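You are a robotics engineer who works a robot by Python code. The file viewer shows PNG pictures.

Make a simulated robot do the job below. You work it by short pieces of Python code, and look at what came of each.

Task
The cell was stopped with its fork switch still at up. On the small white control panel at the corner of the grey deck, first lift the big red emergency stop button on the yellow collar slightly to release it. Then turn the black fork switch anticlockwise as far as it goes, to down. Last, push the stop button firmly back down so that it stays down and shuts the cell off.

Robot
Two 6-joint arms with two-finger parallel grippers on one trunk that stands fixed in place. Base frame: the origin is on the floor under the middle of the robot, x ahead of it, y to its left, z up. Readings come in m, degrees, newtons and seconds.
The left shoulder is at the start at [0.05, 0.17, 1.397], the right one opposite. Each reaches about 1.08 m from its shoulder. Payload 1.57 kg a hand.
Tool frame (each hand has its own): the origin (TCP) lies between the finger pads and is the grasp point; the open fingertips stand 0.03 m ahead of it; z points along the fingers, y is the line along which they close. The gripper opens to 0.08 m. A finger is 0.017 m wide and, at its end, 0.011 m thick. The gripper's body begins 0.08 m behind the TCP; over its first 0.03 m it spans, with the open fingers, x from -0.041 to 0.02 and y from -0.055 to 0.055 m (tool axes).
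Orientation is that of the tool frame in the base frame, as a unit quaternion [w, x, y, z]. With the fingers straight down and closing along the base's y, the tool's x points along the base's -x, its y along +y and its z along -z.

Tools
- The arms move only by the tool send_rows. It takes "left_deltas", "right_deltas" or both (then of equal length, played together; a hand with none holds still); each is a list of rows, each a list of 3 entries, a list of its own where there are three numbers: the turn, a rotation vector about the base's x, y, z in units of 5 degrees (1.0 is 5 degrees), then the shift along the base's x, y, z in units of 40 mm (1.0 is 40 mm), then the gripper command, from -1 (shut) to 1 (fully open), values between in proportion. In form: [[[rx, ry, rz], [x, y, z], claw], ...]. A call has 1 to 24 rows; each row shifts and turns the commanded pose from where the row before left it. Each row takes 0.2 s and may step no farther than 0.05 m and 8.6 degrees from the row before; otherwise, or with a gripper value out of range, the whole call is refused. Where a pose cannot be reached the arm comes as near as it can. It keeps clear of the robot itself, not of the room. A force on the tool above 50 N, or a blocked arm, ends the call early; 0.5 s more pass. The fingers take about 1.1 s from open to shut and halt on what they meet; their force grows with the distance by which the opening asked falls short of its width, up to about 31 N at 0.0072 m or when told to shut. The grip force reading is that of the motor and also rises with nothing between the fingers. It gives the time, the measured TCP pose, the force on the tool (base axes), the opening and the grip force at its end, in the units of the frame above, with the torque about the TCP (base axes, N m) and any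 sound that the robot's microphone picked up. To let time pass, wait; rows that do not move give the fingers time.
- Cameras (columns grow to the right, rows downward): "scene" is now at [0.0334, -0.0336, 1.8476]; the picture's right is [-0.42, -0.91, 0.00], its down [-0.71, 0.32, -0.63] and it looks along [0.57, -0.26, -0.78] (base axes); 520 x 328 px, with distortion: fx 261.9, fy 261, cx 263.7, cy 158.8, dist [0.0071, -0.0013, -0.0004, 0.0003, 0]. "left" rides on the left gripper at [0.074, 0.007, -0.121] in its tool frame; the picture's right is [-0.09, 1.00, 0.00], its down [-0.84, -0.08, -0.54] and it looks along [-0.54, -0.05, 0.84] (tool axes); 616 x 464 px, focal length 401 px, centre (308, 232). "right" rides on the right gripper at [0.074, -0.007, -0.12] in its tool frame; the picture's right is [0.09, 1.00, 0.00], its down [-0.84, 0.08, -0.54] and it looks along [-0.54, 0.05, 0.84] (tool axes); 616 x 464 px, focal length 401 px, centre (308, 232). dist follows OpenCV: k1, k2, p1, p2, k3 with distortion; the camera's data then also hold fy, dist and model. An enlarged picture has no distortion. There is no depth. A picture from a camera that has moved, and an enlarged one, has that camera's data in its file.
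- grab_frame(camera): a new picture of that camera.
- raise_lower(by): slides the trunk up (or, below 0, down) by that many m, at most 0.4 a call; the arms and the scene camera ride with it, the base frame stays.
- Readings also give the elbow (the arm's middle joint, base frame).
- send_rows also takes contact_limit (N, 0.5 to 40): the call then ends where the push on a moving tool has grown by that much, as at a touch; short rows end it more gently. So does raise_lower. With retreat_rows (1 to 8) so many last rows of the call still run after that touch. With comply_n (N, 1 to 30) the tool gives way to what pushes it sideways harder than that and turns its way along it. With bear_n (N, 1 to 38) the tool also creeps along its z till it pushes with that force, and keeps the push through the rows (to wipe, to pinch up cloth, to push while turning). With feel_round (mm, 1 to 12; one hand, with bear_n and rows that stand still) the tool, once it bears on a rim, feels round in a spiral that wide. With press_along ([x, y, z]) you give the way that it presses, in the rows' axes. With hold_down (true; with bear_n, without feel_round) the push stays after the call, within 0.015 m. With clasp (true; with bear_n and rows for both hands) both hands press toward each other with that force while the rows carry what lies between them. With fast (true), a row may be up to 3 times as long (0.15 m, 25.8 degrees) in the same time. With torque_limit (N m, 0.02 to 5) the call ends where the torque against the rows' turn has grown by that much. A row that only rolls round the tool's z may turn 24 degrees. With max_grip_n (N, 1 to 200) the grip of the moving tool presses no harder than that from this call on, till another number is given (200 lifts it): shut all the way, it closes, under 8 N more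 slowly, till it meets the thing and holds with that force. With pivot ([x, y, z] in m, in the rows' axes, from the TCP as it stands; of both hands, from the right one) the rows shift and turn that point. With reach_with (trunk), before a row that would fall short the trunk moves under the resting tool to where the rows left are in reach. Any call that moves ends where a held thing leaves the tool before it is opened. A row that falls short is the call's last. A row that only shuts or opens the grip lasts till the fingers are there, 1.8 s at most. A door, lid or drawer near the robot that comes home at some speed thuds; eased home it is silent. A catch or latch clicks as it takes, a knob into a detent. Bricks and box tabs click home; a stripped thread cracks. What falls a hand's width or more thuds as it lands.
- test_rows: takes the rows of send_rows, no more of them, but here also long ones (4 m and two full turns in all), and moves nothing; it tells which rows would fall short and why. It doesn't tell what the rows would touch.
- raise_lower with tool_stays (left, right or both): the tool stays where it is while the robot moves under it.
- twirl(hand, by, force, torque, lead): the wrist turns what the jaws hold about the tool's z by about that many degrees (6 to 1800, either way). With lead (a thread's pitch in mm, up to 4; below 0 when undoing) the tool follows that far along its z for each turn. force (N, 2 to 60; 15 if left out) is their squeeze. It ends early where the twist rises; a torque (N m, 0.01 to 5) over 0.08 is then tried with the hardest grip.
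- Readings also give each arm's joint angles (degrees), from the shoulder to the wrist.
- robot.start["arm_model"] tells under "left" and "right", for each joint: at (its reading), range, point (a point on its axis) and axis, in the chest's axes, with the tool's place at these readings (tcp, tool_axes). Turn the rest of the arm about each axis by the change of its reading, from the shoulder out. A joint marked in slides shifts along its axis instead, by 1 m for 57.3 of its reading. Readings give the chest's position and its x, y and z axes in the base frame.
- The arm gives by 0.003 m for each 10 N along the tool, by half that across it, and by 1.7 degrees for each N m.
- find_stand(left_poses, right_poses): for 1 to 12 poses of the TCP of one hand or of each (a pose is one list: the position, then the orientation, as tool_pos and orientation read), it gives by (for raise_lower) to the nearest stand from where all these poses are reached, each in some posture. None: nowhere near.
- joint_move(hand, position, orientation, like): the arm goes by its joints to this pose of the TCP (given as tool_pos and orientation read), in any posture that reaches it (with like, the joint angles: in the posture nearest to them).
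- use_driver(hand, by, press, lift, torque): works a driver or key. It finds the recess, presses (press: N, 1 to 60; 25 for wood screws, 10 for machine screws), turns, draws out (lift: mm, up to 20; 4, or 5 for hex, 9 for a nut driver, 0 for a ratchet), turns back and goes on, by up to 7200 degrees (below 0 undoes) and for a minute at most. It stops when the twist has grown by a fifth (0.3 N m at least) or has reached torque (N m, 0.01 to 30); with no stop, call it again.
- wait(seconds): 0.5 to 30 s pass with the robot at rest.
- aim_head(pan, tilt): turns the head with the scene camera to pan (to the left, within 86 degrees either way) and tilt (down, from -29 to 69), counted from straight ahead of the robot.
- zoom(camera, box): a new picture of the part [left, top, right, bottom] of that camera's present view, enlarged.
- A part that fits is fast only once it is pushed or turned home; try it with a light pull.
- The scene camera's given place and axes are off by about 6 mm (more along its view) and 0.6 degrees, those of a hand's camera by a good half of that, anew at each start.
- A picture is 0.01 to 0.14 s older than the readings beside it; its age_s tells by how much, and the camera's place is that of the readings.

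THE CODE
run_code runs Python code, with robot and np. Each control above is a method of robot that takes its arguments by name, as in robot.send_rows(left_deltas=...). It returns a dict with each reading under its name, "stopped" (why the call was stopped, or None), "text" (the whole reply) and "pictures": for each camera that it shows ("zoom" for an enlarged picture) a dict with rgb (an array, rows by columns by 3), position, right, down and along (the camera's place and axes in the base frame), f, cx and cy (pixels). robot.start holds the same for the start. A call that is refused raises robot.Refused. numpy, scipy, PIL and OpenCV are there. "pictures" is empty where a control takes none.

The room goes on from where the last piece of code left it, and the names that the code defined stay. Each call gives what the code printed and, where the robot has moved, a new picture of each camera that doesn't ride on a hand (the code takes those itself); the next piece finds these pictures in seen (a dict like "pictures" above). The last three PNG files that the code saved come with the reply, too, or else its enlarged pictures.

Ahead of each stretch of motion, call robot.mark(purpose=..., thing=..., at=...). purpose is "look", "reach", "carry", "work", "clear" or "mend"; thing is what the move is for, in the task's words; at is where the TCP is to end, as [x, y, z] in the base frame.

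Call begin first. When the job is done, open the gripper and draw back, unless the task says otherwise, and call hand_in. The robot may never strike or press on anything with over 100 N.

Request:
begin()

```text
The code runs in /workdir/runs/start0.
time: 0.0
left_tool_pos: [0.7926, 0.17, 1.1763]
left_orientation: [0.0, 0.0, 1.0, 0.0]
left_ft_force: [-1.0, -0.2, 1.6]
left_ft_torque: [0.04, -0.02, 0.02]
left_grip_width: 0.0798
left_grip_force: 0.0
left_joint angles: [0.0, 0.0, 9.0, 10.7, 0.0, -90.0, 0.0]
left_elbow: [0.6908, 0.166, 1.3997]
right_tool_pos: [0.5123, -0.3493, 1.1773]
right_orientation: [0.0, 0.0, 1.0, 0.0]
right_ft_force: [0.3, 0.4, 0.6]
right_ft_torque: [0.01, -0.04, 0.01]
right_grip_width: 0.0798
right_grip_force: 0.1
right_joint angles: [21.2, 0.0, 3.0, 2.4, 0.0, -90.0, -21.2]
right_elbow: [0.4174, -0.3121, 1.3966]
trunk travel left (down, up): [-0.902, 0.068]
chest position: [0.0005, -0.0013, 1.396]
chest axes: [[1.0, 0.0, -0.0006], [0.0, 1.0, 0.0002], [0.0006, -0.0002, 1.0]]
head pan, tilt: [-24.6, 51.2]
at 0 s; pictures: scene
```

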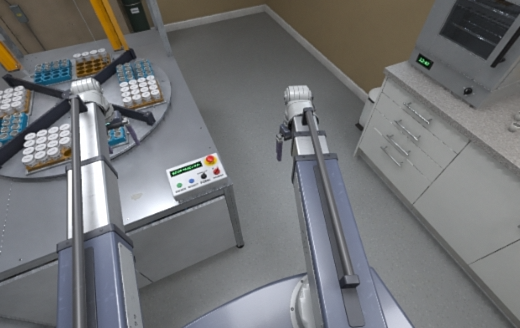

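```python
from PIL import Image
import json
def save(p,name,scale=1):
    im=Image.fromarray(np.asarray(p['rgb']).astype(np.uint8))
    if scale!=1: im=im.resize((int(im.width*scale),int(im.height*scale)),Image.LANCZOS)
    im.save(name)
def meta(p): return {k:v for k,v in p.items() if k!='rgb'}
print(robot.start.keys())
print(robot.start['arm_model'])
z=robot.zoom(camera='scene',box=[155,135,245,210])
print(z['text']); print(meta(z['pictures']['zoom']))
z0=z['pictures']['zoom']
save(z0,'z0.png')
l=robot.grab_frame(camera='left'); r=robot.grab_frame(camera='right')
l0=l['pictures']['left']; r0=r['pictures']['right']
save(l0,'l0.png'); save(r0,'r0.png')
print(meta(l0),meta(r0), meta(robot.start['pictures']['scene']))
```

```text
dict_keys(['stopped', 'text', 'time', 'left_tool_pos', 'left_orientation', 'left_ft_force', 'left_ft_torque', 'left_grip_width', 'left_grip_force', 'left_joint angles', 'left_elbow', 'right_tool_pos', 'right_orientation', 'right_ft_force', 'right_ft_torque', 'right_grip_width', 'right_grip_force', 'right_joint angles', 'right_elbow', 'trunk travel left (down, up)', 'chest position', 'chest axes', 'head pan, tilt', 'pictures', 'arm_model'])
{'left': {'at': [0.0, 0.0, 8.97, 10.66, 0.0, -90.0, 0.0], 'range': [[-107.0, 107.0], [0.0, 0.0], [0.0, 14.0], [0.0, 14.0], [-164.0, 164.0], [-115.0, 115.0], [-172.0, 172.0]], 'point': [[0.0493, 0.1703, -0.1093], [0.0492, 0.1703, 0.0007], [0.4857, 0.1703, 0.0009], [0.6918, 0.1703, 0.001], [0.6918, 0.1703, 0.001], [0.7918, 0.1703, 0.0011], [0.7918, 0.1703, -0.0639]], 'axis': [[-0.0006, 0.0002, 1.0], [0.0, 0.0, 0.0], [1.0, 0.0, 0.0006], [1.0, 0.0, 0.0006], [-1.0, 0.0, -0.0006], [0.0, -1.0, 0.0002], [-0.0005, 0.0002, 1.0]], 'slides': [False, False, True, True, False, False, False], 'tcp': [0.7919, 0.1703, -0.2189],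 'tool_axes': [[-1.0, 0.0, -0.0005], [0.0, 1.0, -0.0002], [0.0005, -0.0002, -1.0]]}, 'right': {'at': [21.24, 0.0, 3.05, 2.37, 0.0, -90.0, -21.24], 'range': [[-107.0, 107.0], [0.0, 0.0], [0.0, 14.0], [0.0, 14.0], [-164.0, 164.0], [-115.0, 115.0], [-172.0, 172.0]], 'point': [[0.0493, -0.1697, -0.1093], [0.0492, -0.1697, 0.0007], [0.3597, -0.2904, 0.001], [0.4169, -0.3126, 0.001], [0.4169, -0.3126, 0.001], [0.5101, -0.3488, 0.0011], [0.5101, -0.3488, -0.0639]], 'axis': [[0.0006, -0.0002, -1.0], [0.0, 0.0, 0.0], [0.9321, -0.3623, 0.0006], [0.9321, -0.3623, 0.0006], [0.9321, -0.3623, 0.0006], [-0.3623, -0.932, 0.0001], [0.0005, -0.0003, -1.0]], 'slides': [False, False, True, True, False, False, False], 'tcp': [0.5102, -0.3489, -0.2189], 'tool_axes': [[-1.0, 0.0, -0.0005], [0.0, 1.0, -0.0003], [0.0005, -0.0003, -1.0]]}}
4.35 times; it has an f, cx and cy of its own
{'position': array([ 0.0334, -0.0336,  1.8476]), 'right': array([-0.4163, -0.9092,  0.    ]), 'down': array([-0.7091,  0.3247, -0.6259]), 'along': array([ 0.569 , -0.2606, -0.7799]), 'f': 1139.3, 'cx': 536.9, 'cy': 104.0, 'age_s': 0.027}
{'position': array([0.7188, 0.1754, 1.2984]), 'right': array([ 0.0924,  0.9957, -0.0012]), 'down': array([ 0.8369, -0.0771,  0.542 ]), 'along': array([ 0.5396, -0.0511, -0.8403]), 'f': 400.8, 'cx': 308.0, 'cy': 232.0, 'age_s': 0.039} {'position': array([ 0.4374, -0.3574,  1.2971]), 'right': array([-9.230e-02,  9.958e-01,  1.000e-04]), 'down': array([0.8367, 0.0774, 0.542 ]), 'along': array([ 0.5397,  0.0501, -0.8404]), 'f': 400.8, 'cx': 308.0, 'cy': 232.0, 'age_s': 0.038} {'position': array([ 0.0334, -0.0336,  1.8476]), 'right': array([-0.4163, -0.9092,  0.    ]), 'down': array([-0.7091,  0.3247, -0.6259]), 'along': array([ 0.569 , -0.2606, -0.7799]), 'f': 261.9, 'cx': 263.7, 'cy':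 158.8, 'fy': 261.0, 'dist': array([ 0.0071, -0.0013, -0.0004,  0.0003,  0.    ]), 'model': 'radial', 'age_s': 0.027}
at 0 s; pictures: z0.png, l0.png, r0.png
```

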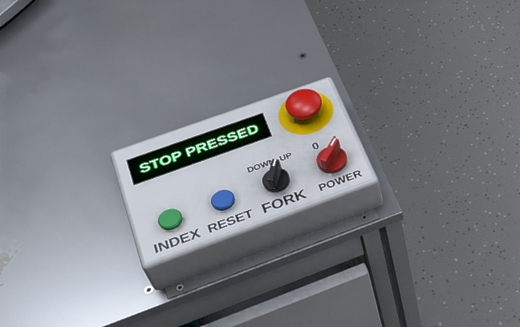

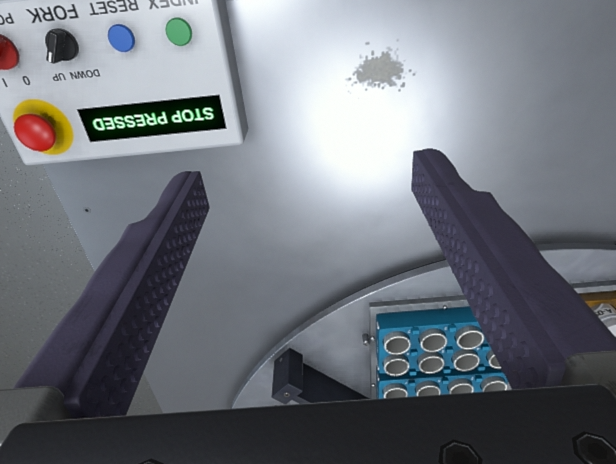

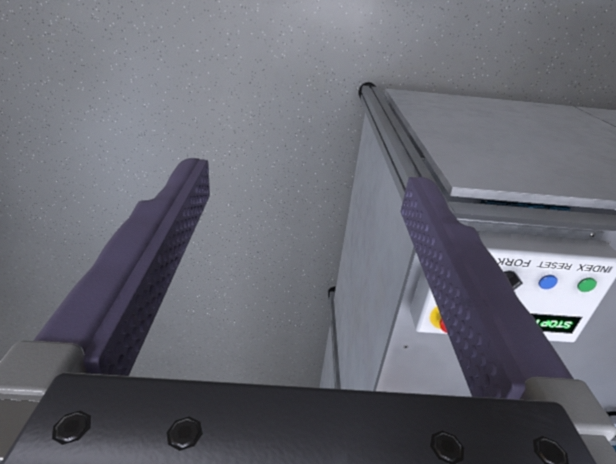

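```python
zs=robot.zoom(camera='scene',box=[185,145,235,190])['pictures']['zoom']
zl=robot.zoom(camera='left',box=[0,0,250,188])['pictures']['zoom']
zr=robot.zoom(camera='right',box=[400,210,616,370])['pictures']['zoom']
for p,n in ((zs,'zs'),(zl,'zl'),(zr,'zr')):
    save(p,n+'.png',2); print(meta(p),p['rgb'].shape)
```

```text
{'position': array([ 0.0334, -0.0336,  1.8476]), 'right': array([-0.4163, -0.9092,  0.    ]), 'down': array([-0.7091,  0.3247, -0.6259]), 'along': array([ 0.569 , -0.2606, -0.7799]), 'f': 1898.7, 'cx': 649.2, 'cy': 100.5, 'age_s': 0.027} (327, 520, 3)
{'position': array([0.7188, 0.1754, 1.2984]), 'right': array([ 0.0924,  0.9957, -0.0012]), 'down': array([ 0.8369, -0.0771,  0.542 ]), 'along': array([ 0.5396, -0.0511, -0.8403]), 'f': 987.7, 'cx': 758.9, 'cy': 571.6, 'age_s': 0.039} (464, 616, 3)
{'position': array([ 0.4374, -0.3574,  1.2971]), 'right': array([-9.230e-02,  9.958e-01,  1.000e-04]), 'down': array([0.8367, 0.0774, 0.542 ]), 'along': array([ 0.5397,  0.0501, -0.8404]), 'f': 1143.2, 'cx': -262.4, 'cy': 66.6, 'age_s': 0.038} (464, 616, 3)
at 0 s; pictures: zs.png, zl.png, zr.png
```

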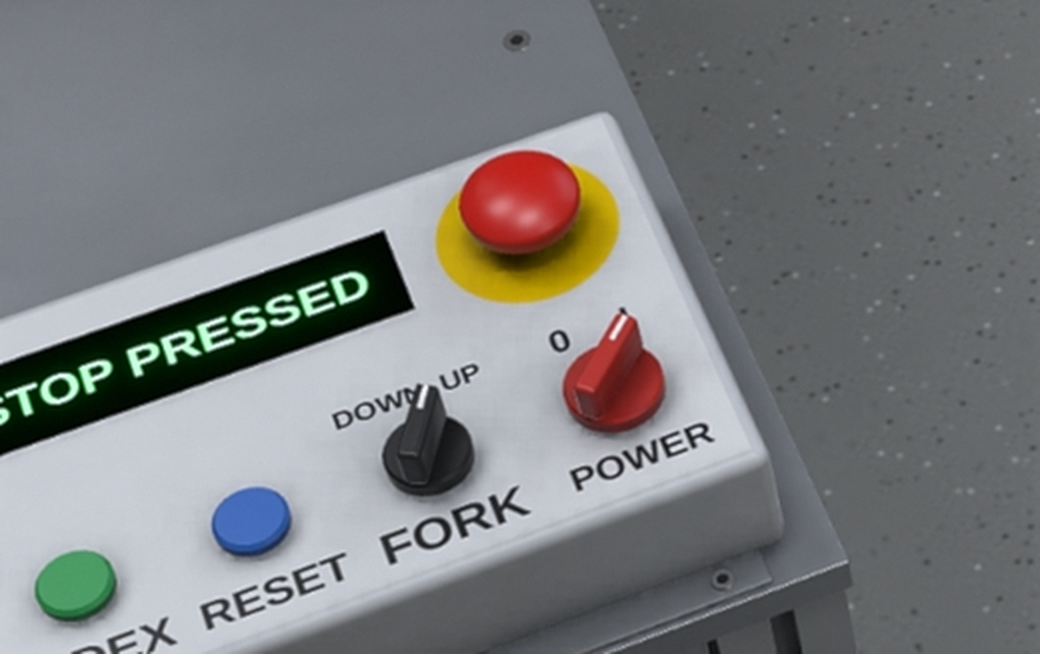

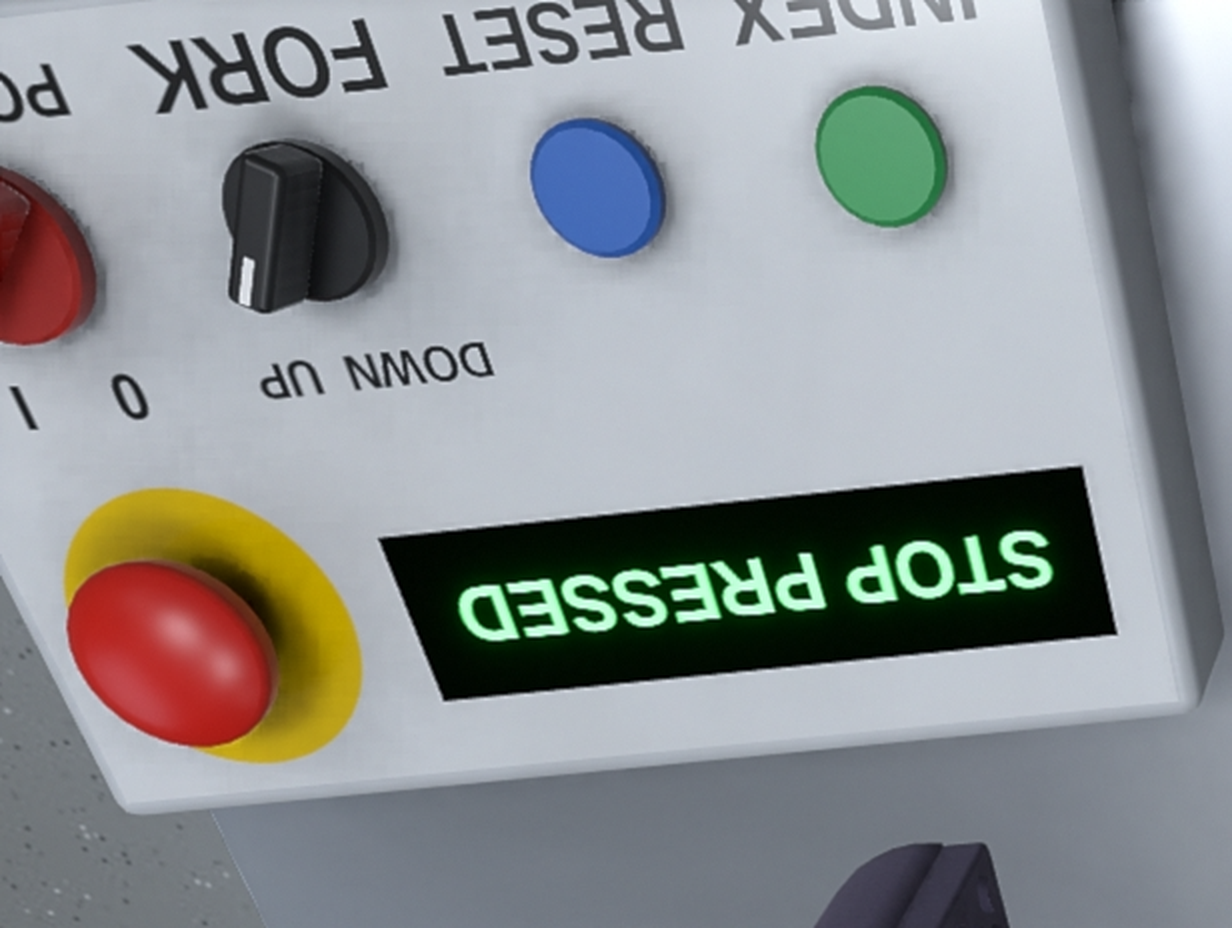

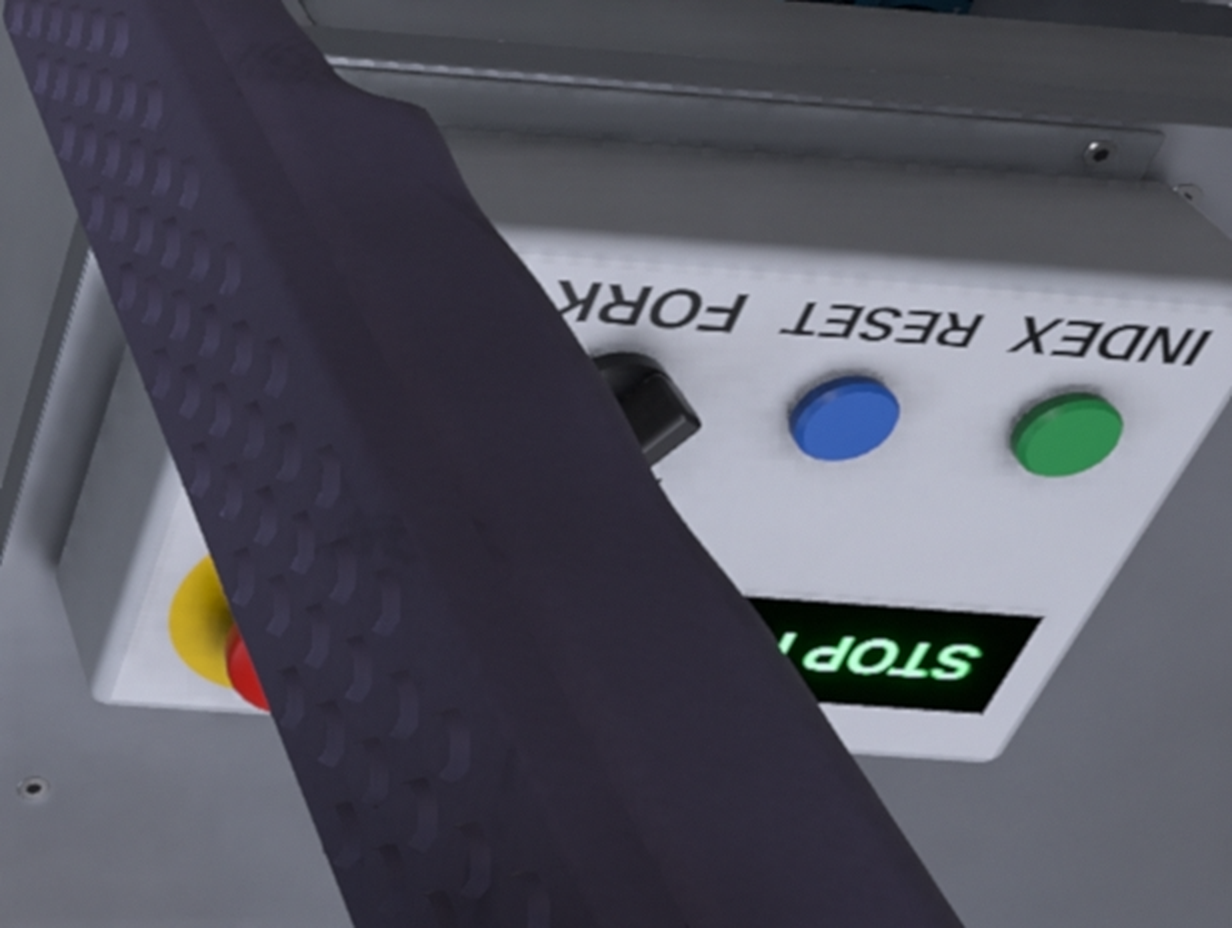

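```python
def ray(p,u,v,s=1):
    u=(u+0.5)/s-0.5; v=(v+0.5)/s-0.5
    d=np.array(p['along'])+np.array(p['right'])*(u-p['cx'])/p['f']+np.array(p['down'])*(v-p['cy'])/p.get('fy',p['f'])
    return np.array(p['position'],float), d/np.linalg.norm(d)
def tri(*rs):
    A=np.zeros((3,3));b=np.zeros(3)
    for o,d in rs:
        M=np.eye(3)-np.outer(d,d);A+=M;b+=M@o
    X=np.linalg.solve(A,b)
    return X,[round(float(np.linalg.norm(np.cross(X-o,d)))*1000,1) for o,d in rs]
def onz(r,z):
    o,d=r; return o+d*(z-o[2])/d[2]
def proj(p,X,s=1):
    d=np.array(X)-p['position']; z=d@p['along']
    return ((p['cx']+p['f']*(d@p['right'])/z+0.5)*s-0.5,(p['cy']+p.get('fy',p['f'])*(d@p['down'])/z+0.5)*s-0.5)
np.set_printoptions(precision=4,suppress=True)
F={
'green':[ray(zs,76,582,2),ray(zl,877,158,2),ray(zr,1069,438,2)],
'blue':[ray(zs,251,519,2),ray(zl,593,190,2),ray(zr,847,421,2)],
'dispNL':[ray(z0,134,184),ray(zl,1082,466,2),ray(zr,1043,617,2)],
'dispFL':[ray(z0,126,159.5),ray(zl,1117,634,2),ray(zr,982,713,2)],
'dispNR':[ray(zs,414,308,2),ray(zl,379,538,2)],
'dispFR':[ray(zs,384,231,2),ray(zl,444,701,2)],
'screw':[ray(zs,516,40,2),ray(l0,87,210),ray(zr,33,789,2)],
'collar':[ray(zs,528,231,2),ray(zl,213,625,2)],
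'stop':[ray(zs,520,200,2),ray(zl,171,653,2)],
'mark':[ray(zs,422,396,2),ray(zl,246,281,2)],
'forkbase':[ray(zs,428,453,2),ray(zl,300,221,2)],
}
for k,v in F.items():
    print(k,*tri(*v), tri(*v[1:]) if len(v)>2 else '')
```

```text
green [0.7535 0.0458 0.8845] [5.8, 4.2, 2.0] (array([0.7535, 0.0495, 0.8828]), [0.3, 0.3])
blue [ 0.7535 -0.0086  0.8849] [5.2, 3.4, 2.4] (array([ 0.7534, -0.0054,  0.8834]), [0.2, 0.2])
dispNL [0.8139 0.0709 0.8801] [6.5, 4.7, 2.3] (array([0.8142, 0.0751, 0.8781]), [0.3, 0.3])
dispFL [0.8491 0.0714 0.8797] [6.0, 4.1, 2.5] (array([0.8495, 0.0753, 0.878 ]), [0.1, 0.1])
dispNR [ 0.8173 -0.0799  0.8764] [3.0, 3.0] 
dispFR [ 0.8538 -0.0805  0.8747] [2.5, 2.5] 
screw [ 0.9552 -0.1461  0.8317] [4.9, 2.0, 4.1] (array([ 0.9548, -0.1433,  0.8312]), [1.9, 1.9])
collar [ 0.8319 -0.1228  0.877 ] [2.7, 2.7] 
stop [ 0.8326 -0.1231  0.8927] [2.4, 2.4] 
mark [ 0.7632 -0.0709  0.9012] [3.4, 3.4] 
forkbase [ 0.7557 -0.0671  0.8828] [3.4, 3.4]
at 0 s; pictures: none, as the robot has not moved
```

```python
from scipy.spatial.transform import Rotation as Rot
from scipy.optimize import least_squares
import cv2
pts={k:tri(*F[k][1:])[0] for k in ['green','blue','dispNL','dispFL']}
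pts['dispNR']=onz(F['dispNR'][1],0.878); pts['dispFR']=onz(F['dispFR'][1],0.878)
print(pts)
def res(x):
    R=Rot.from_rotvec(x[:3]); out=[]
    for k,X in pts.items():
        o,d=F[k][0]; out+=list(np.cross(X-(o+x[3:]),R.apply(d))/0.0007)
    return out+list(x[:3]/0.01)+list(x[3:]/0.006)
sol=least_squares(res,np.zeros(6)); print(sol.x,np.abs(sol.fun).max())
Rs=Rot.from_rotvec(sol.x[:3]); ts=sol.x[3:]
def fixs(p):
    q=dict(p); q['position']=p['position']+ts
    for k in('right','down','along'): q[k]=Rs.apply(p[k])
    return q
zs2=fixs(zs)
print('stop',tri(ray(zs2,520,200,2),ray(zl,171,653,2)))
print('mark',tri(ray(zs2,422,396,2),ray(zl,246,281,2)))
print('mark far end',tri(ray(zs2,425,386,2),ray(zl,244,305,2)))
print('mark near end',tri(ray(zs2,419,408,2),ray(zl,248,258,2)))
print('tail',tri(ray(zs2,408,455,2),ray(zl,261,156,2)), tri(ray(zl,261,156,2),ray(zr,685,411,2)))
def circ(P):
    A=np.c_[2*P[:,:2],np.ones(len(P))]; b=(P[:,:2]**2).sum(1); s=np.linalg.lstsq(A,b,rcond=None)[0]
    r=np.sqrt(s[2]+s[0]**2+s[1]**2); return s[:2],r,np.std(np.linalg.norm(P[:,:2]-s[:2],axis=1))
def contour(p,cond,near):
    m=cond(p['rgb'].astype(float)).astype(np.uint8)
    cs,_=cv2.findContours(m,cv2.RETR_EXTERNAL,cv2.CHAIN_APPROX_NONE)
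    cs=[c[:,0] for c in cs if len(c)>40]
    return min(cs,key=lambda c:np.linalg.norm(c.mean(0)-near))
red=lambda a:(a[...,0]>1.6*a[...,1])&(a[...,0]>1.6*a[...,2])&(a[...,0]>50)
yel=lambda a:(a[...,0]>1.6*a[...,2])&(a[...,1]>1.4*a[...,2])&(a[...,1]>0.65*a[...,0])
for p,n in((zs2,(260,100)),(zl,(85,326))):
    c=contour(p,red,n)
    for zz in (0.888,0.892,0.896,0.9):
        print('red',zz,circ(np.array([onz(ray(p,*q),zz) for q in c])))
    cy=contour(p,yel,n)
    cy=np.array([q for q in cy if np.min(np.linalg.norm(c-q,axis=1))>10])
    print('yel',circ(np.array([onz(ray(p,*q),0.878) for q in cy])))
for n,q in dict(a=(245,152),b=(277,163),c=(229,297),d=(262,311)).items(): print(n,onz(ray(zl,*q,2),0.902))
print('power',onz(ray(zs2,614,384,2),0.884),onz(ray(zs2,624,315,2),0.903),onz(ray(zs2,586,388,2),0.903))
print('fork',onz(ray(zs2,428,451,2),0.884),onz(ray(zs2,383,456,2),0.884),onz(ray(zs2,473,449,2),0.884))
```

```text
{'green': array([0.7535, 0.0495, 0.8828]), 'blue': array([ 0.7534, -0.0054,  0.8834]), 'dispNL': array([0.8142, 0.0751, 0.8781]), 'dispFL': array([0.8495, 0.0753, 0.878 ]), 'dispNR': array([ 0.8148, -0.0761,  0.878 ]), 'dispFR': array([ 0.8508, -0.0763,  0.878 ])}
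[ 0.0048  0.0025 -0.0001 -0.0115  0.0029  0.0149] 2.484084725902791
stop (array([ 0.8296, -0.1182,  0.8957]), [0.3, 0.3])
mark (array([ 0.7608, -0.0664,  0.9033]), [0.1, 0.1])
mark far end (array([ 0.7647, -0.0685,  0.903 ]), [0.3, 0.3])
mark near end (array([ 0.757 , -0.0643,  0.9031]), [0.2, 0.2])
tail (array([ 0.7414, -0.0557,  0.9022]), [0.6, 0.6]) (array([ 0.7412, -0.0567,  0.8997]), [0.1, 0.1])
red 0.888 (array([ 0.8349, -0.1185]), np.float64(0.020655828907791145), np.float64(0.0009131013472962172))
red 0.892 (array([ 0.8316, -0.1182]), np.float64(0.02057104395817103), np.float64(0.0009093533857856453))
red 0.896 (array([ 0.8282, -0.1178]), np.float64(0.020486259008574523), np.float64(0.0009056054242750964))
red 0.9 (array([ 0.8249, -0.1175]), np.float64(0.020401474058966258), np.float64(0.0009018574627645467))
yel (array([ 0.831, -0.118]), np.float64(0.0298249510106562), np.float64(0.00021846344520213466))
red 0.888 (array([ 0.8323, -0.1236]), np.float64(0.020953664586362372), np.float64(0.000835938457103878))
red 0.892 (array([ 0.8312, -0.1207]), np.float64(0.02074943783601451), np.float64(0.0008277909087890312))
red 0.896 (array([ 0.8301, -0.1178]), np.float64(0.020545211085664046), np.float64(0.0008196433604741899))
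red 0.9 (array([ 0.829 , -0.1149]), np.float64(0.020340984335295374), np.float64(0.0008114958121593146))
yel (array([ 0.8307, -0.1196]), np.float64(0.030210441501780875), np.float64(0.00012627159744081653))
a [ 0.7402 -0.0579  0.902 ]
b [ 0.7424 -0.0529  0.902 ]
c [ 0.7634 -0.0716  0.902 ]
d [ 0.7663 -0.0665  0.902 ]
power [ 0.7547 -0.1238  0.884 ] [ 0.7647 -0.1333  0.903 ] [ 0.7426 -0.1136  0.903 ]
fork [ 0.7544 -0.0627  0.884 ] [ 0.7584 -0.0494  0.884 ] [ 0.7492 -0.0757  0.884 ]
at 0 s; pictures: none, as the robot has not moved
```

```python
def quat(yaw):
    q=(Rot.from_euler('z',yaw,degrees=True)*Rot.from_quat([0,1,0,0])).as_quat(); return [q[3],q[0],q[1],q[2]]
poses=[[0.8305,-0.1195,0.913]+quat(0),[0.7535,-0.062,0.918]+quat(-29),[0.7535,-0.062,0.918]+quat(35)]
print(robot.find_stand(left_poses=poses)['text'])
print(robot.test_rows(left_deltas=[[[0,0,0],[0.038/0.04,-0.29/0.04,0],1]])['text'])
print(robot.test_rows(left_deltas=[[[0,0,0],[0.038/0.04/10,-0.29/0.04/10,-0.2/0.04/10],1]]*10)['text'])
```

```text
by: None
every row is in reach
left hand would fall short: row 1, 2, 3, 4, 5, 6, 7, 8, 9, 10 (row 1: the arm can't take that pose from this posture; short by 0.034 m and 0.0 degrees; the last pose is in reach with the trunk moved by -0.2 m; with reach_with the robot looks for a place from which the rows are in reach)
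at 0 s; pictures: scene
```

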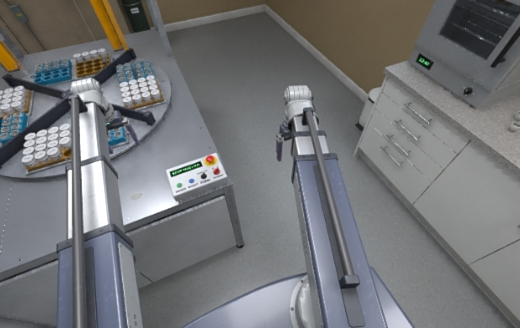

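```python
for dz in (-0.002,-0.005,-0.01,-0.02,-0.04,0.005,0.02):
    print(dz,robot.test_rows(left_deltas=[[[0,0,0],[0,0,dz/0.04],1]])['text'])
for dz in (-0.01,-0.04,-0.2):
    print('both',dz,robot.test_rows(left_deltas=[[[0,0,0],[0,0,dz/0.04],1]],right_deltas=[[[0,0,0],[0,0,dz/0.04],1]])['text'])
for p in poses: print(robot.find_stand(left_poses=[p])['text'])
print(robot.find_stand(left_poses=poses[1:])['text'])
```

```text
-0.002 every row is in reach
-0.005 left hand would fall short: row 1 (row 1: the arm can't take that pose from this posture; short by 0.005 m and 0.0 degrees; no clear posture reaches the last pose from here; with reach_with the robot looks for a place from which the rows are in reach)
-0.01 left hand would fall short: row 1 (row 1: the arm can't take that pose from this posture; short by 0.01 m and 0.0 degrees; no clear posture reaches the last pose from here; with reach_with the robot looks for a place from which the rows are in reach)
-0.02 left hand would fall short: row 1 (row 1: the arm can't take that pose from this posture; short by 0.02 m and 0.0 degrees; no clear posture reaches the last pose from here; with reach_with the robot looks for a place from which the rows are in reach)
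-0.04 left hand would fall short: row 1 (row 1: the arm can't take that pose from this posture; short by 0.039 m and 0.0 degrees; no clear posture reaches the last pose from here; with reach_with the robot looks for a place from which the rows are in reach)
0.005 left hand would fall short: row 1 (row 1: the arm can't take that pose from this posture; short by 0.005 m and 0.0 degrees; no clear posture reaches the last pose from here; with reach_with the robot looks for a place from which the rows are in reach)
0.02 left hand would fall short: row 1 (row 1: the arm can't take that pose from this posture; short by 0.02 m and 0.0 degrees; no clear posture reaches the last pose from here; with reach_with the robot looks for a place from which the rows are in reach)
both -0.01 left hand would fall short: row 1 (row 1: the arm can't take that pose from this posture; short by 0.01 m and 0.0 degrees; no clear posture reaches the last pose from here; with reach_with the robot looks for a place from which the rows are in reach)
right hand would fall short: row 1 (row 1: the arm can't take that pose from this posture; short by 0.01 m and 0.0 degrees; no clear posture reaches the last pose from here; with reach_with the robot looks for a place from which the rows are in reach)
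both -0.04 left hand would fall short: row 1 (row 1: the arm can't take that pose from this posture; short by 0.039 m and 0.0 degrees; no clear posture reaches the last pose from here; with reach_with the robot looks for a place from which the rows are in reach)
right hand would fall short: row 1 (row 1: the arm can't take that pose from this posture; short by 0.039 m and 0.0 degrees; no clear posture reaches the last pose from here; with reach_with the robot looks for a place from which the rows are in reach)
both -0.2 left hand would fall short: row 1 (row 1: the arm can't take that pose from this posture; short by 0.199 m and 0.0 degrees; the last pose is in reach with the trunk moved by -0.2 m; with reach_with the robot looks for a place from which the rows are in reach)
right hand would fall short: row 1 (row 1: the arm can't take that pose from this posture; short by 0.199 m and 0.0 degrees; the last pose is in reach with the trunk moved by -0.2 m; with reach_with the robot looks for a place from which the rows are in reach)
by: None
by: None
by: None
by: None
at 0 s; pictures: scene
```

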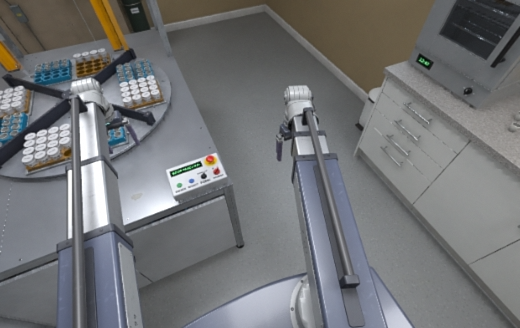

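```python
state=dict(robot.start)
def yaw_of(s):
    w,x,y,z=s['left_orientation']; M=Rot.from_quat([x,y,z,w]).as_matrix()
    return np.degrees(np.arctan2(-M[0,1],M[1,1]))
def claw(w): return float(np.clip(w/0.04-1,-1,1))
def show(s):
    global state; state=s
    print('stopped',s['stopped'],'| t',s['time'],'pos',s['left_tool_pos'],'yaw %.1f'%yaw_of(s),'F',s['left_ft_force'],'T',s['left_ft_torque'],'w',s['left_grip_width'],'gf',s['left_grip_force'],{k:v for k,v in s.items() if 'sound' in k or 'hear' in k})
def glide(dxy,dyaw,w0,w1,n):
    t=np.linspace(0,1,n+1); s=(1-np.cos(np.pi*t))/2; ds=np.diff(s)
    return [[[0,0,float(dyaw*d/5)],[float(dxy[0]*d/0.04),float(dxy[1]*d/0.04),0],claw(w0+(w1-w0)*tt)] for d,tt in zip(ds,t[1:])]
STOP=np.array([0.8305,-0.1195])
robot.mark(purpose='reach',thing='red emergency stop button',at=[0.8305,-0.1195,0.914])
rows=glide(STOP-np.array(state['left_tool_pos'][:2]),-29,0.064,0.064,10)
print(robot.test_rows(left_deltas=rows)['text'])
s=robot.send_rows(left_deltas=rows); show(s); print(s['text'])
l1=robot.grab_frame(camera='left')['pictures']['left']
s=robot.raise_lower(by=-0.22); show(s); print(s['text'])
l2=robot.grab_frame(camera='left')['pictures']['left']
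save(l1,'l1.png',2); save(l2,'l2.png',2)
```

```text
every row is in reach
stopped None | t 3.1 pos [0.8308, -0.1188, 1.1763] yaw -28.8 F [-0.4, -0.2, 0.5] T [0.02, 0.0, 0.06] w 0.064 gf 0.0 {}
time: 3.1
left_tool_pos: [0.8308, -0.1188, 1.1763]
left_orientation: [-0.001, 0.249, 0.969, 0.0]
left_ft_force: [-0.4, -0.2, 0.5]
left_ft_torque: [0.02, 0.0, 0.06]
left_grip_width: 0.064
left_grip_force: 0.0
left_joint angles: [-20.3, 0.0, 11.6, 13.1, 0.1, -90.0, -8.5]
left_elbow: [0.7345, -0.0805, 1.397]
right_tool_pos: [0.5121, -0.3497, 1.1771]
right_orientation: [-0.001, 0.0, 1.0, 0.0]
right_ft_force: [1.6, -0.3, -0.3]
right_ft_torque: [0.01, 0.0, 0.02]
right_grip_width: 0.0798
right_grip_force: 0.2
right_joint angles: [21.2, 0.0, 3.0, 2.4, 0.0, -90.0, -21.2]
right_elbow: [0.4174, -0.3121, 1.3966]
left joints allow a turn about the tool's z of: [160.0, -180.0]
trunk travel left (down, up): [-0.902, 0.068]
chest position: [0.0012, -0.0012, 1.3965]
chest axes: [[1.0, 0.0, -0.0006], [0.0, 1.0, 0.0006], [0.0006, -0.0006, 1.0]]
head pan, tilt: [-24.6, 51.2]
stopped None | t 6.3 pos [0.8306, -0.1184, 0.9566] yaw -28.8 F [0.0, 0.1, 0.6] T [-0.03, 0.02, -0.01] w 0.064 gf 0.1 {}
time: 6.3
left_tool_pos: [0.8306, -0.1184, 0.9566]
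left_orientation: [-0.001, 0.249, 0.969, 0.0]
left_ft_force: [0.0, 0.1, 0.6]
left_ft_torque: [-0.03, 0.02, -0.01]
left_grip_width: 0.064
left_grip_force: 0.1
left_joint angles: [-20.3, 0.0, 11.6, 13.1, 0.0, -90.0, -8.5]
left_elbow: [0.7386, -0.0814, 1.1761]
right_tool_pos: [0.5119, -0.3501, 0.9573]
right_orientation: [-0.001, 0.0, 1.0, 0.0]
right_ft_force: [-0.1, -0.1, 0.3]
right_ft_torque: [0.03, -0.01, 0.0]
right_grip_width: 0.0798
right_grip_force: 0.0
right_joint angles: [21.2, 0.0, 3.0, 2.4, 0.0, -90.0, -21.2]
right_elbow: [0.4183, -0.3127, 1.1783]
trunk travel left (down, up): [-0.682, 0.288]
chest position: [0.0013, -0.0022, 1.1769]
chest axes: [[1.0, 0.0, -0.0006], [0.0, 1.0, 0.0006], [0.0006, -0.0006, 1.0]]
head pan, tilt: [-24.6, 51.2]
at 6 s; pictures: scene, l1.png, l2.png
```

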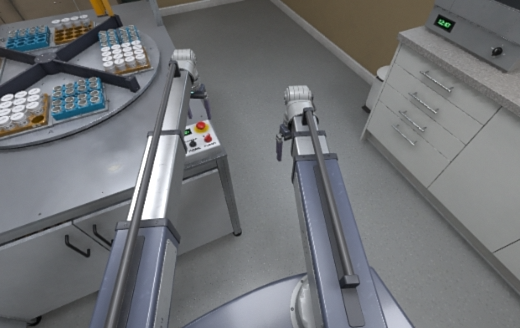

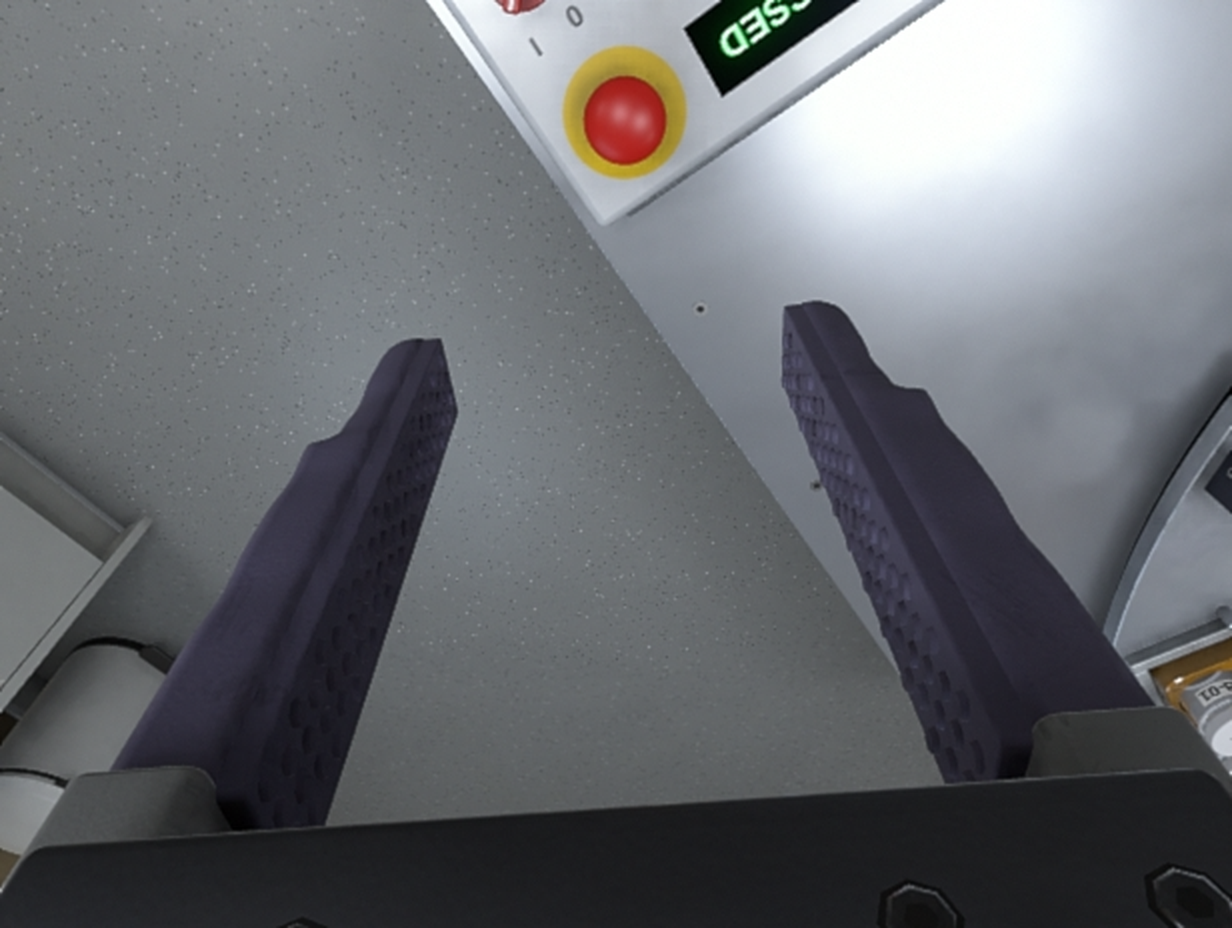

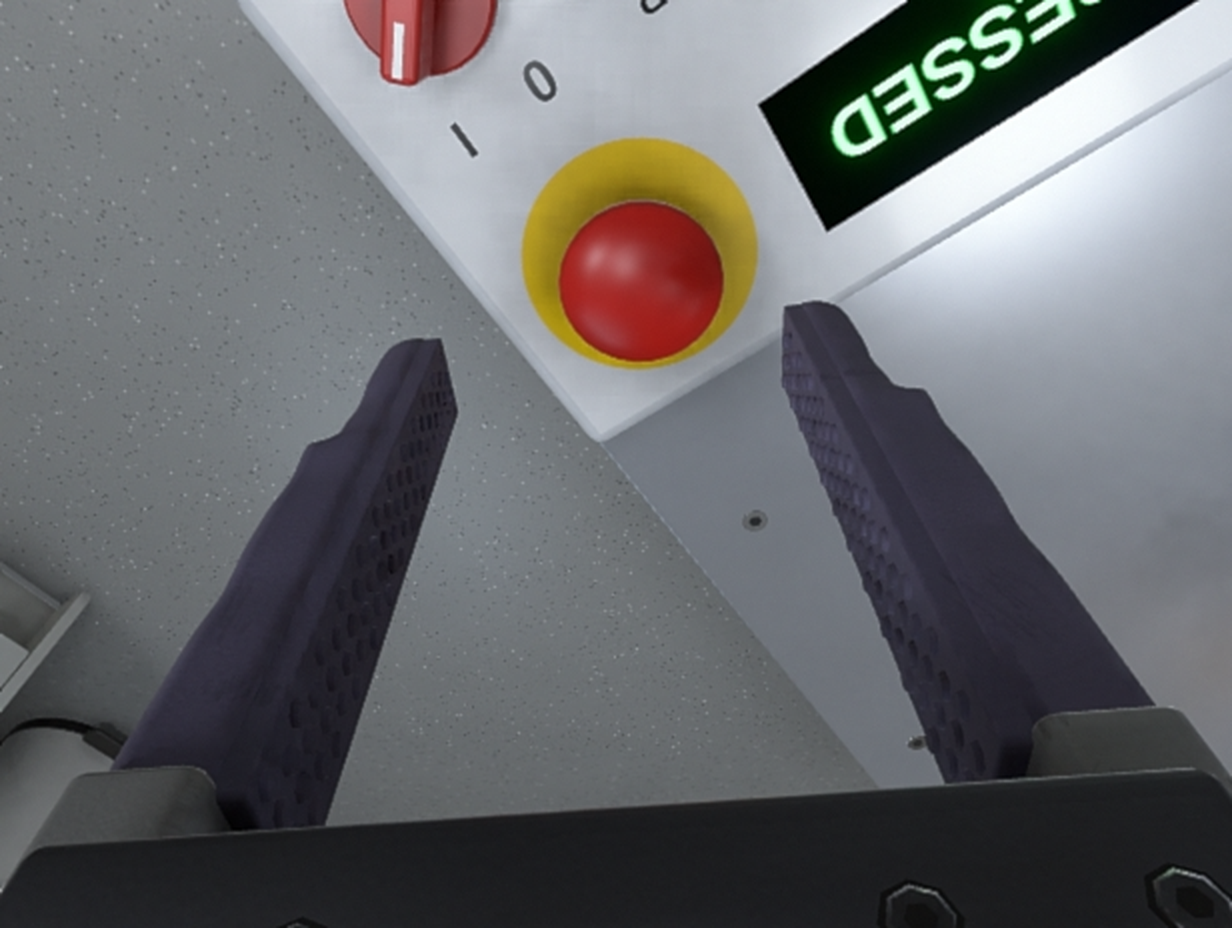

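```python
print('dispNR',tri(ray(l2,758,104,2),ray(l1,684,29,2),ray(zl,379,538,2)))
print('dispFR',tri(ray(l2,828,232,2),ray(l1,722,97,2),ray(zl,444,701,2)))
print('screw',tri(ray(l2,755,521,2),ray(l1,700,309,2),ray(l0,87,210)))
for p,n in((l1,(312,60)),(l2,(320,140))):
    c=contour(p,red,n)
    for zz in (0.89,0.894,0.898):
        print('red',zz,circ(np.array([onz(ray(p,*q),zz) for q in c])))
    cy=contour(p,yel,n)
    cy=np.array([q for q in cy if np.min(np.linalg.norm(c-q,axis=1))>6])
    for zz in (0.876,0.878,0.88): print('yel',zz,circ(np.array([onz(ray(p,*q),zz) for q in cy])))
# fingertips
tcp=np.array(state['left_tool_pos'])
w,x,y,z=state['left_orientation']; M=Rot.from_quat([x,y,z,w]).as_matrix()
for q in((441,339),(458,411),(784,307),(783,380)):
    print(M.T@(onz(ray(l2,*q,2),tcp[2]-0.03)-tcp))
print(meta(l2))
zz=robot.zoom(camera='scene',box=[170,85,240,165])['pictures']['zoom']; save(zz,'zz.png',2)
```

```text
dispNR (array([ 0.8118, -0.07  ,  0.8882]), [1.3, 1.1, 0.7])
dispFR (array([ 0.8461, -0.0698,  0.8882]), [1.7, 1.2, 1.5])
screw (array([ 0.9512, -0.1391,  0.8363]), [3.2, 1.3, 2.8])
red 0.89 (array([ 0.8288, -0.1145]), np.float64(0.019300577855690067), np.float64(0.00025298346777335735))
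red 0.894 (array([ 0.8282, -0.1142]), np.float64(0.01911075166579976), np.float64(0.0002504953097426403))
red 0.898 (array([ 0.8276, -0.1138]), np.float64(0.0189209254759095), np.float64(0.00024800715171192364))
yel 0.876 (array([ 0.8283, -0.1142]), np.float64(0.029433474090725123), np.float64(0.00025804588914639604))
yel 0.878 (array([ 0.828, -0.114]), np.float64(0.02929354790059802), np.float64(0.00025681914377369996))
yel 0.88 (array([ 0.8277, -0.1139]), np.float64(0.029153621710485664), np.float64(0.00025559239840100616))
red 0.89 (array([ 0.8304, -0.1121]), np.float64(0.019851520672801798), np.float64(0.00015063799011256744))
red 0.894 (array([ 0.8291, -0.1114]), np.float64(0.01942643457699684), np.float64(0.00014741233721936311))
red 0.898 (array([ 0.8279, -0.1107]), np.float64(0.019001348481236302), np.float64(0.00014418668432616223))
yel 0.876 (array([ 0.8295, -0.1116]), np.float64(0.029900732591589305), np.float64(0.00014834377802923915))
yel 0.878 (array([ 0.8289, -0.1113]), np.float64(0.02960291652991151), np.float64(0.00014686625035962593))
yel 0.88 (array([ 0.8283, -0.1109]), np.float64(0.029305100468253315), np.float64(0.00014538872269001044))
[ 0.0091 -0.0356  0.03  ]
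[-0.0076 -0.0354  0.03  ]
[0.0097 0.0335 0.03  ]
[-0.0065  0.0336  0.03  ]
{'position': array([ 0.7702, -0.0783,  1.0768]), 'right': array([ 0.5606,  0.8281, -0.0005]), 'down': array([ 0.6961, -0.471 ,  0.5418]), 'along': array([ 0.4485, -0.3041, -0.8405]), 'f': 400.8, 'cx': 308.0, 'cy': 232.0, 'age_s': 0.045}
at 6 s; pictures: zz.png
```

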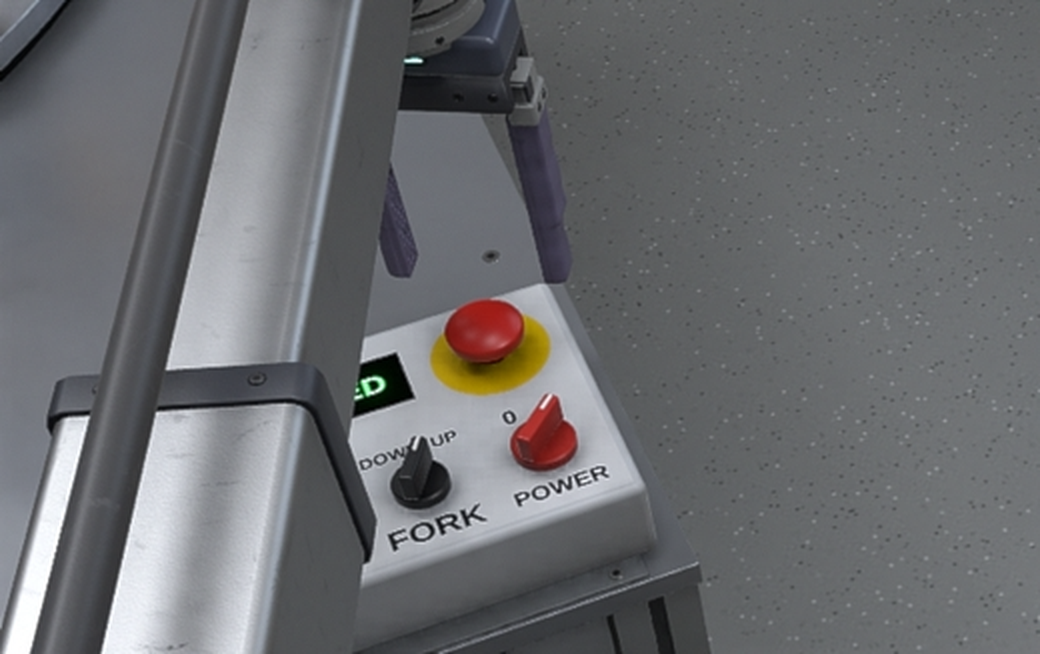

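```python
r2=robot.grab_frame(camera='right')['pictures']['right']; save(r2,'r2.png',2)
zz2=robot.zoom(camera='scene',box=[178,108,226,152])['pictures']['zoom']; save(zz2,'zz2.png',3)
save(l0,'l0b.png',2)
print(meta(zz2),meta(zz),meta(l1))
```

```text
{'position': array([ 0.0334, -0.0342,  1.6279]), 'right': array([-0.4163, -0.9092, -0.0003]), 'down': array([-0.7092,  0.325 , -0.6257]), 'along': array([ 0.569 , -0.2603, -0.7801]), 'f': 1941.9, 'cx': 717.2, 'cy': 377.5, 'age_s': 0.033} {'position': array([ 0.0334, -0.0342,  1.6279]), 'right': array([-0.4163, -0.9092, -0.0003]), 'down': array([-0.7092,  0.325 , -0.6257]), 'along': array([ 0.569 , -0.2603, -0.7801]), 'f': 1068.0, 'cx': 499.1, 'cy': 301.7, 'age_s': 0.033} {'position': array([ 0.7695, -0.0784,  1.2967]), 'right': array([ 0.5596,  0.8287, -0.0014]), 'down': array([ 0.6966, -0.4695,  0.5425]), 'along': array([ 0.449 , -0.3046, -0.84  ]), 'f': 400.8, 'cx': 308.0, 'cy': 232.0, 'age_s': 0.052}
at 6 s; pictures: r2.png, zz2.png, l0b.png
```

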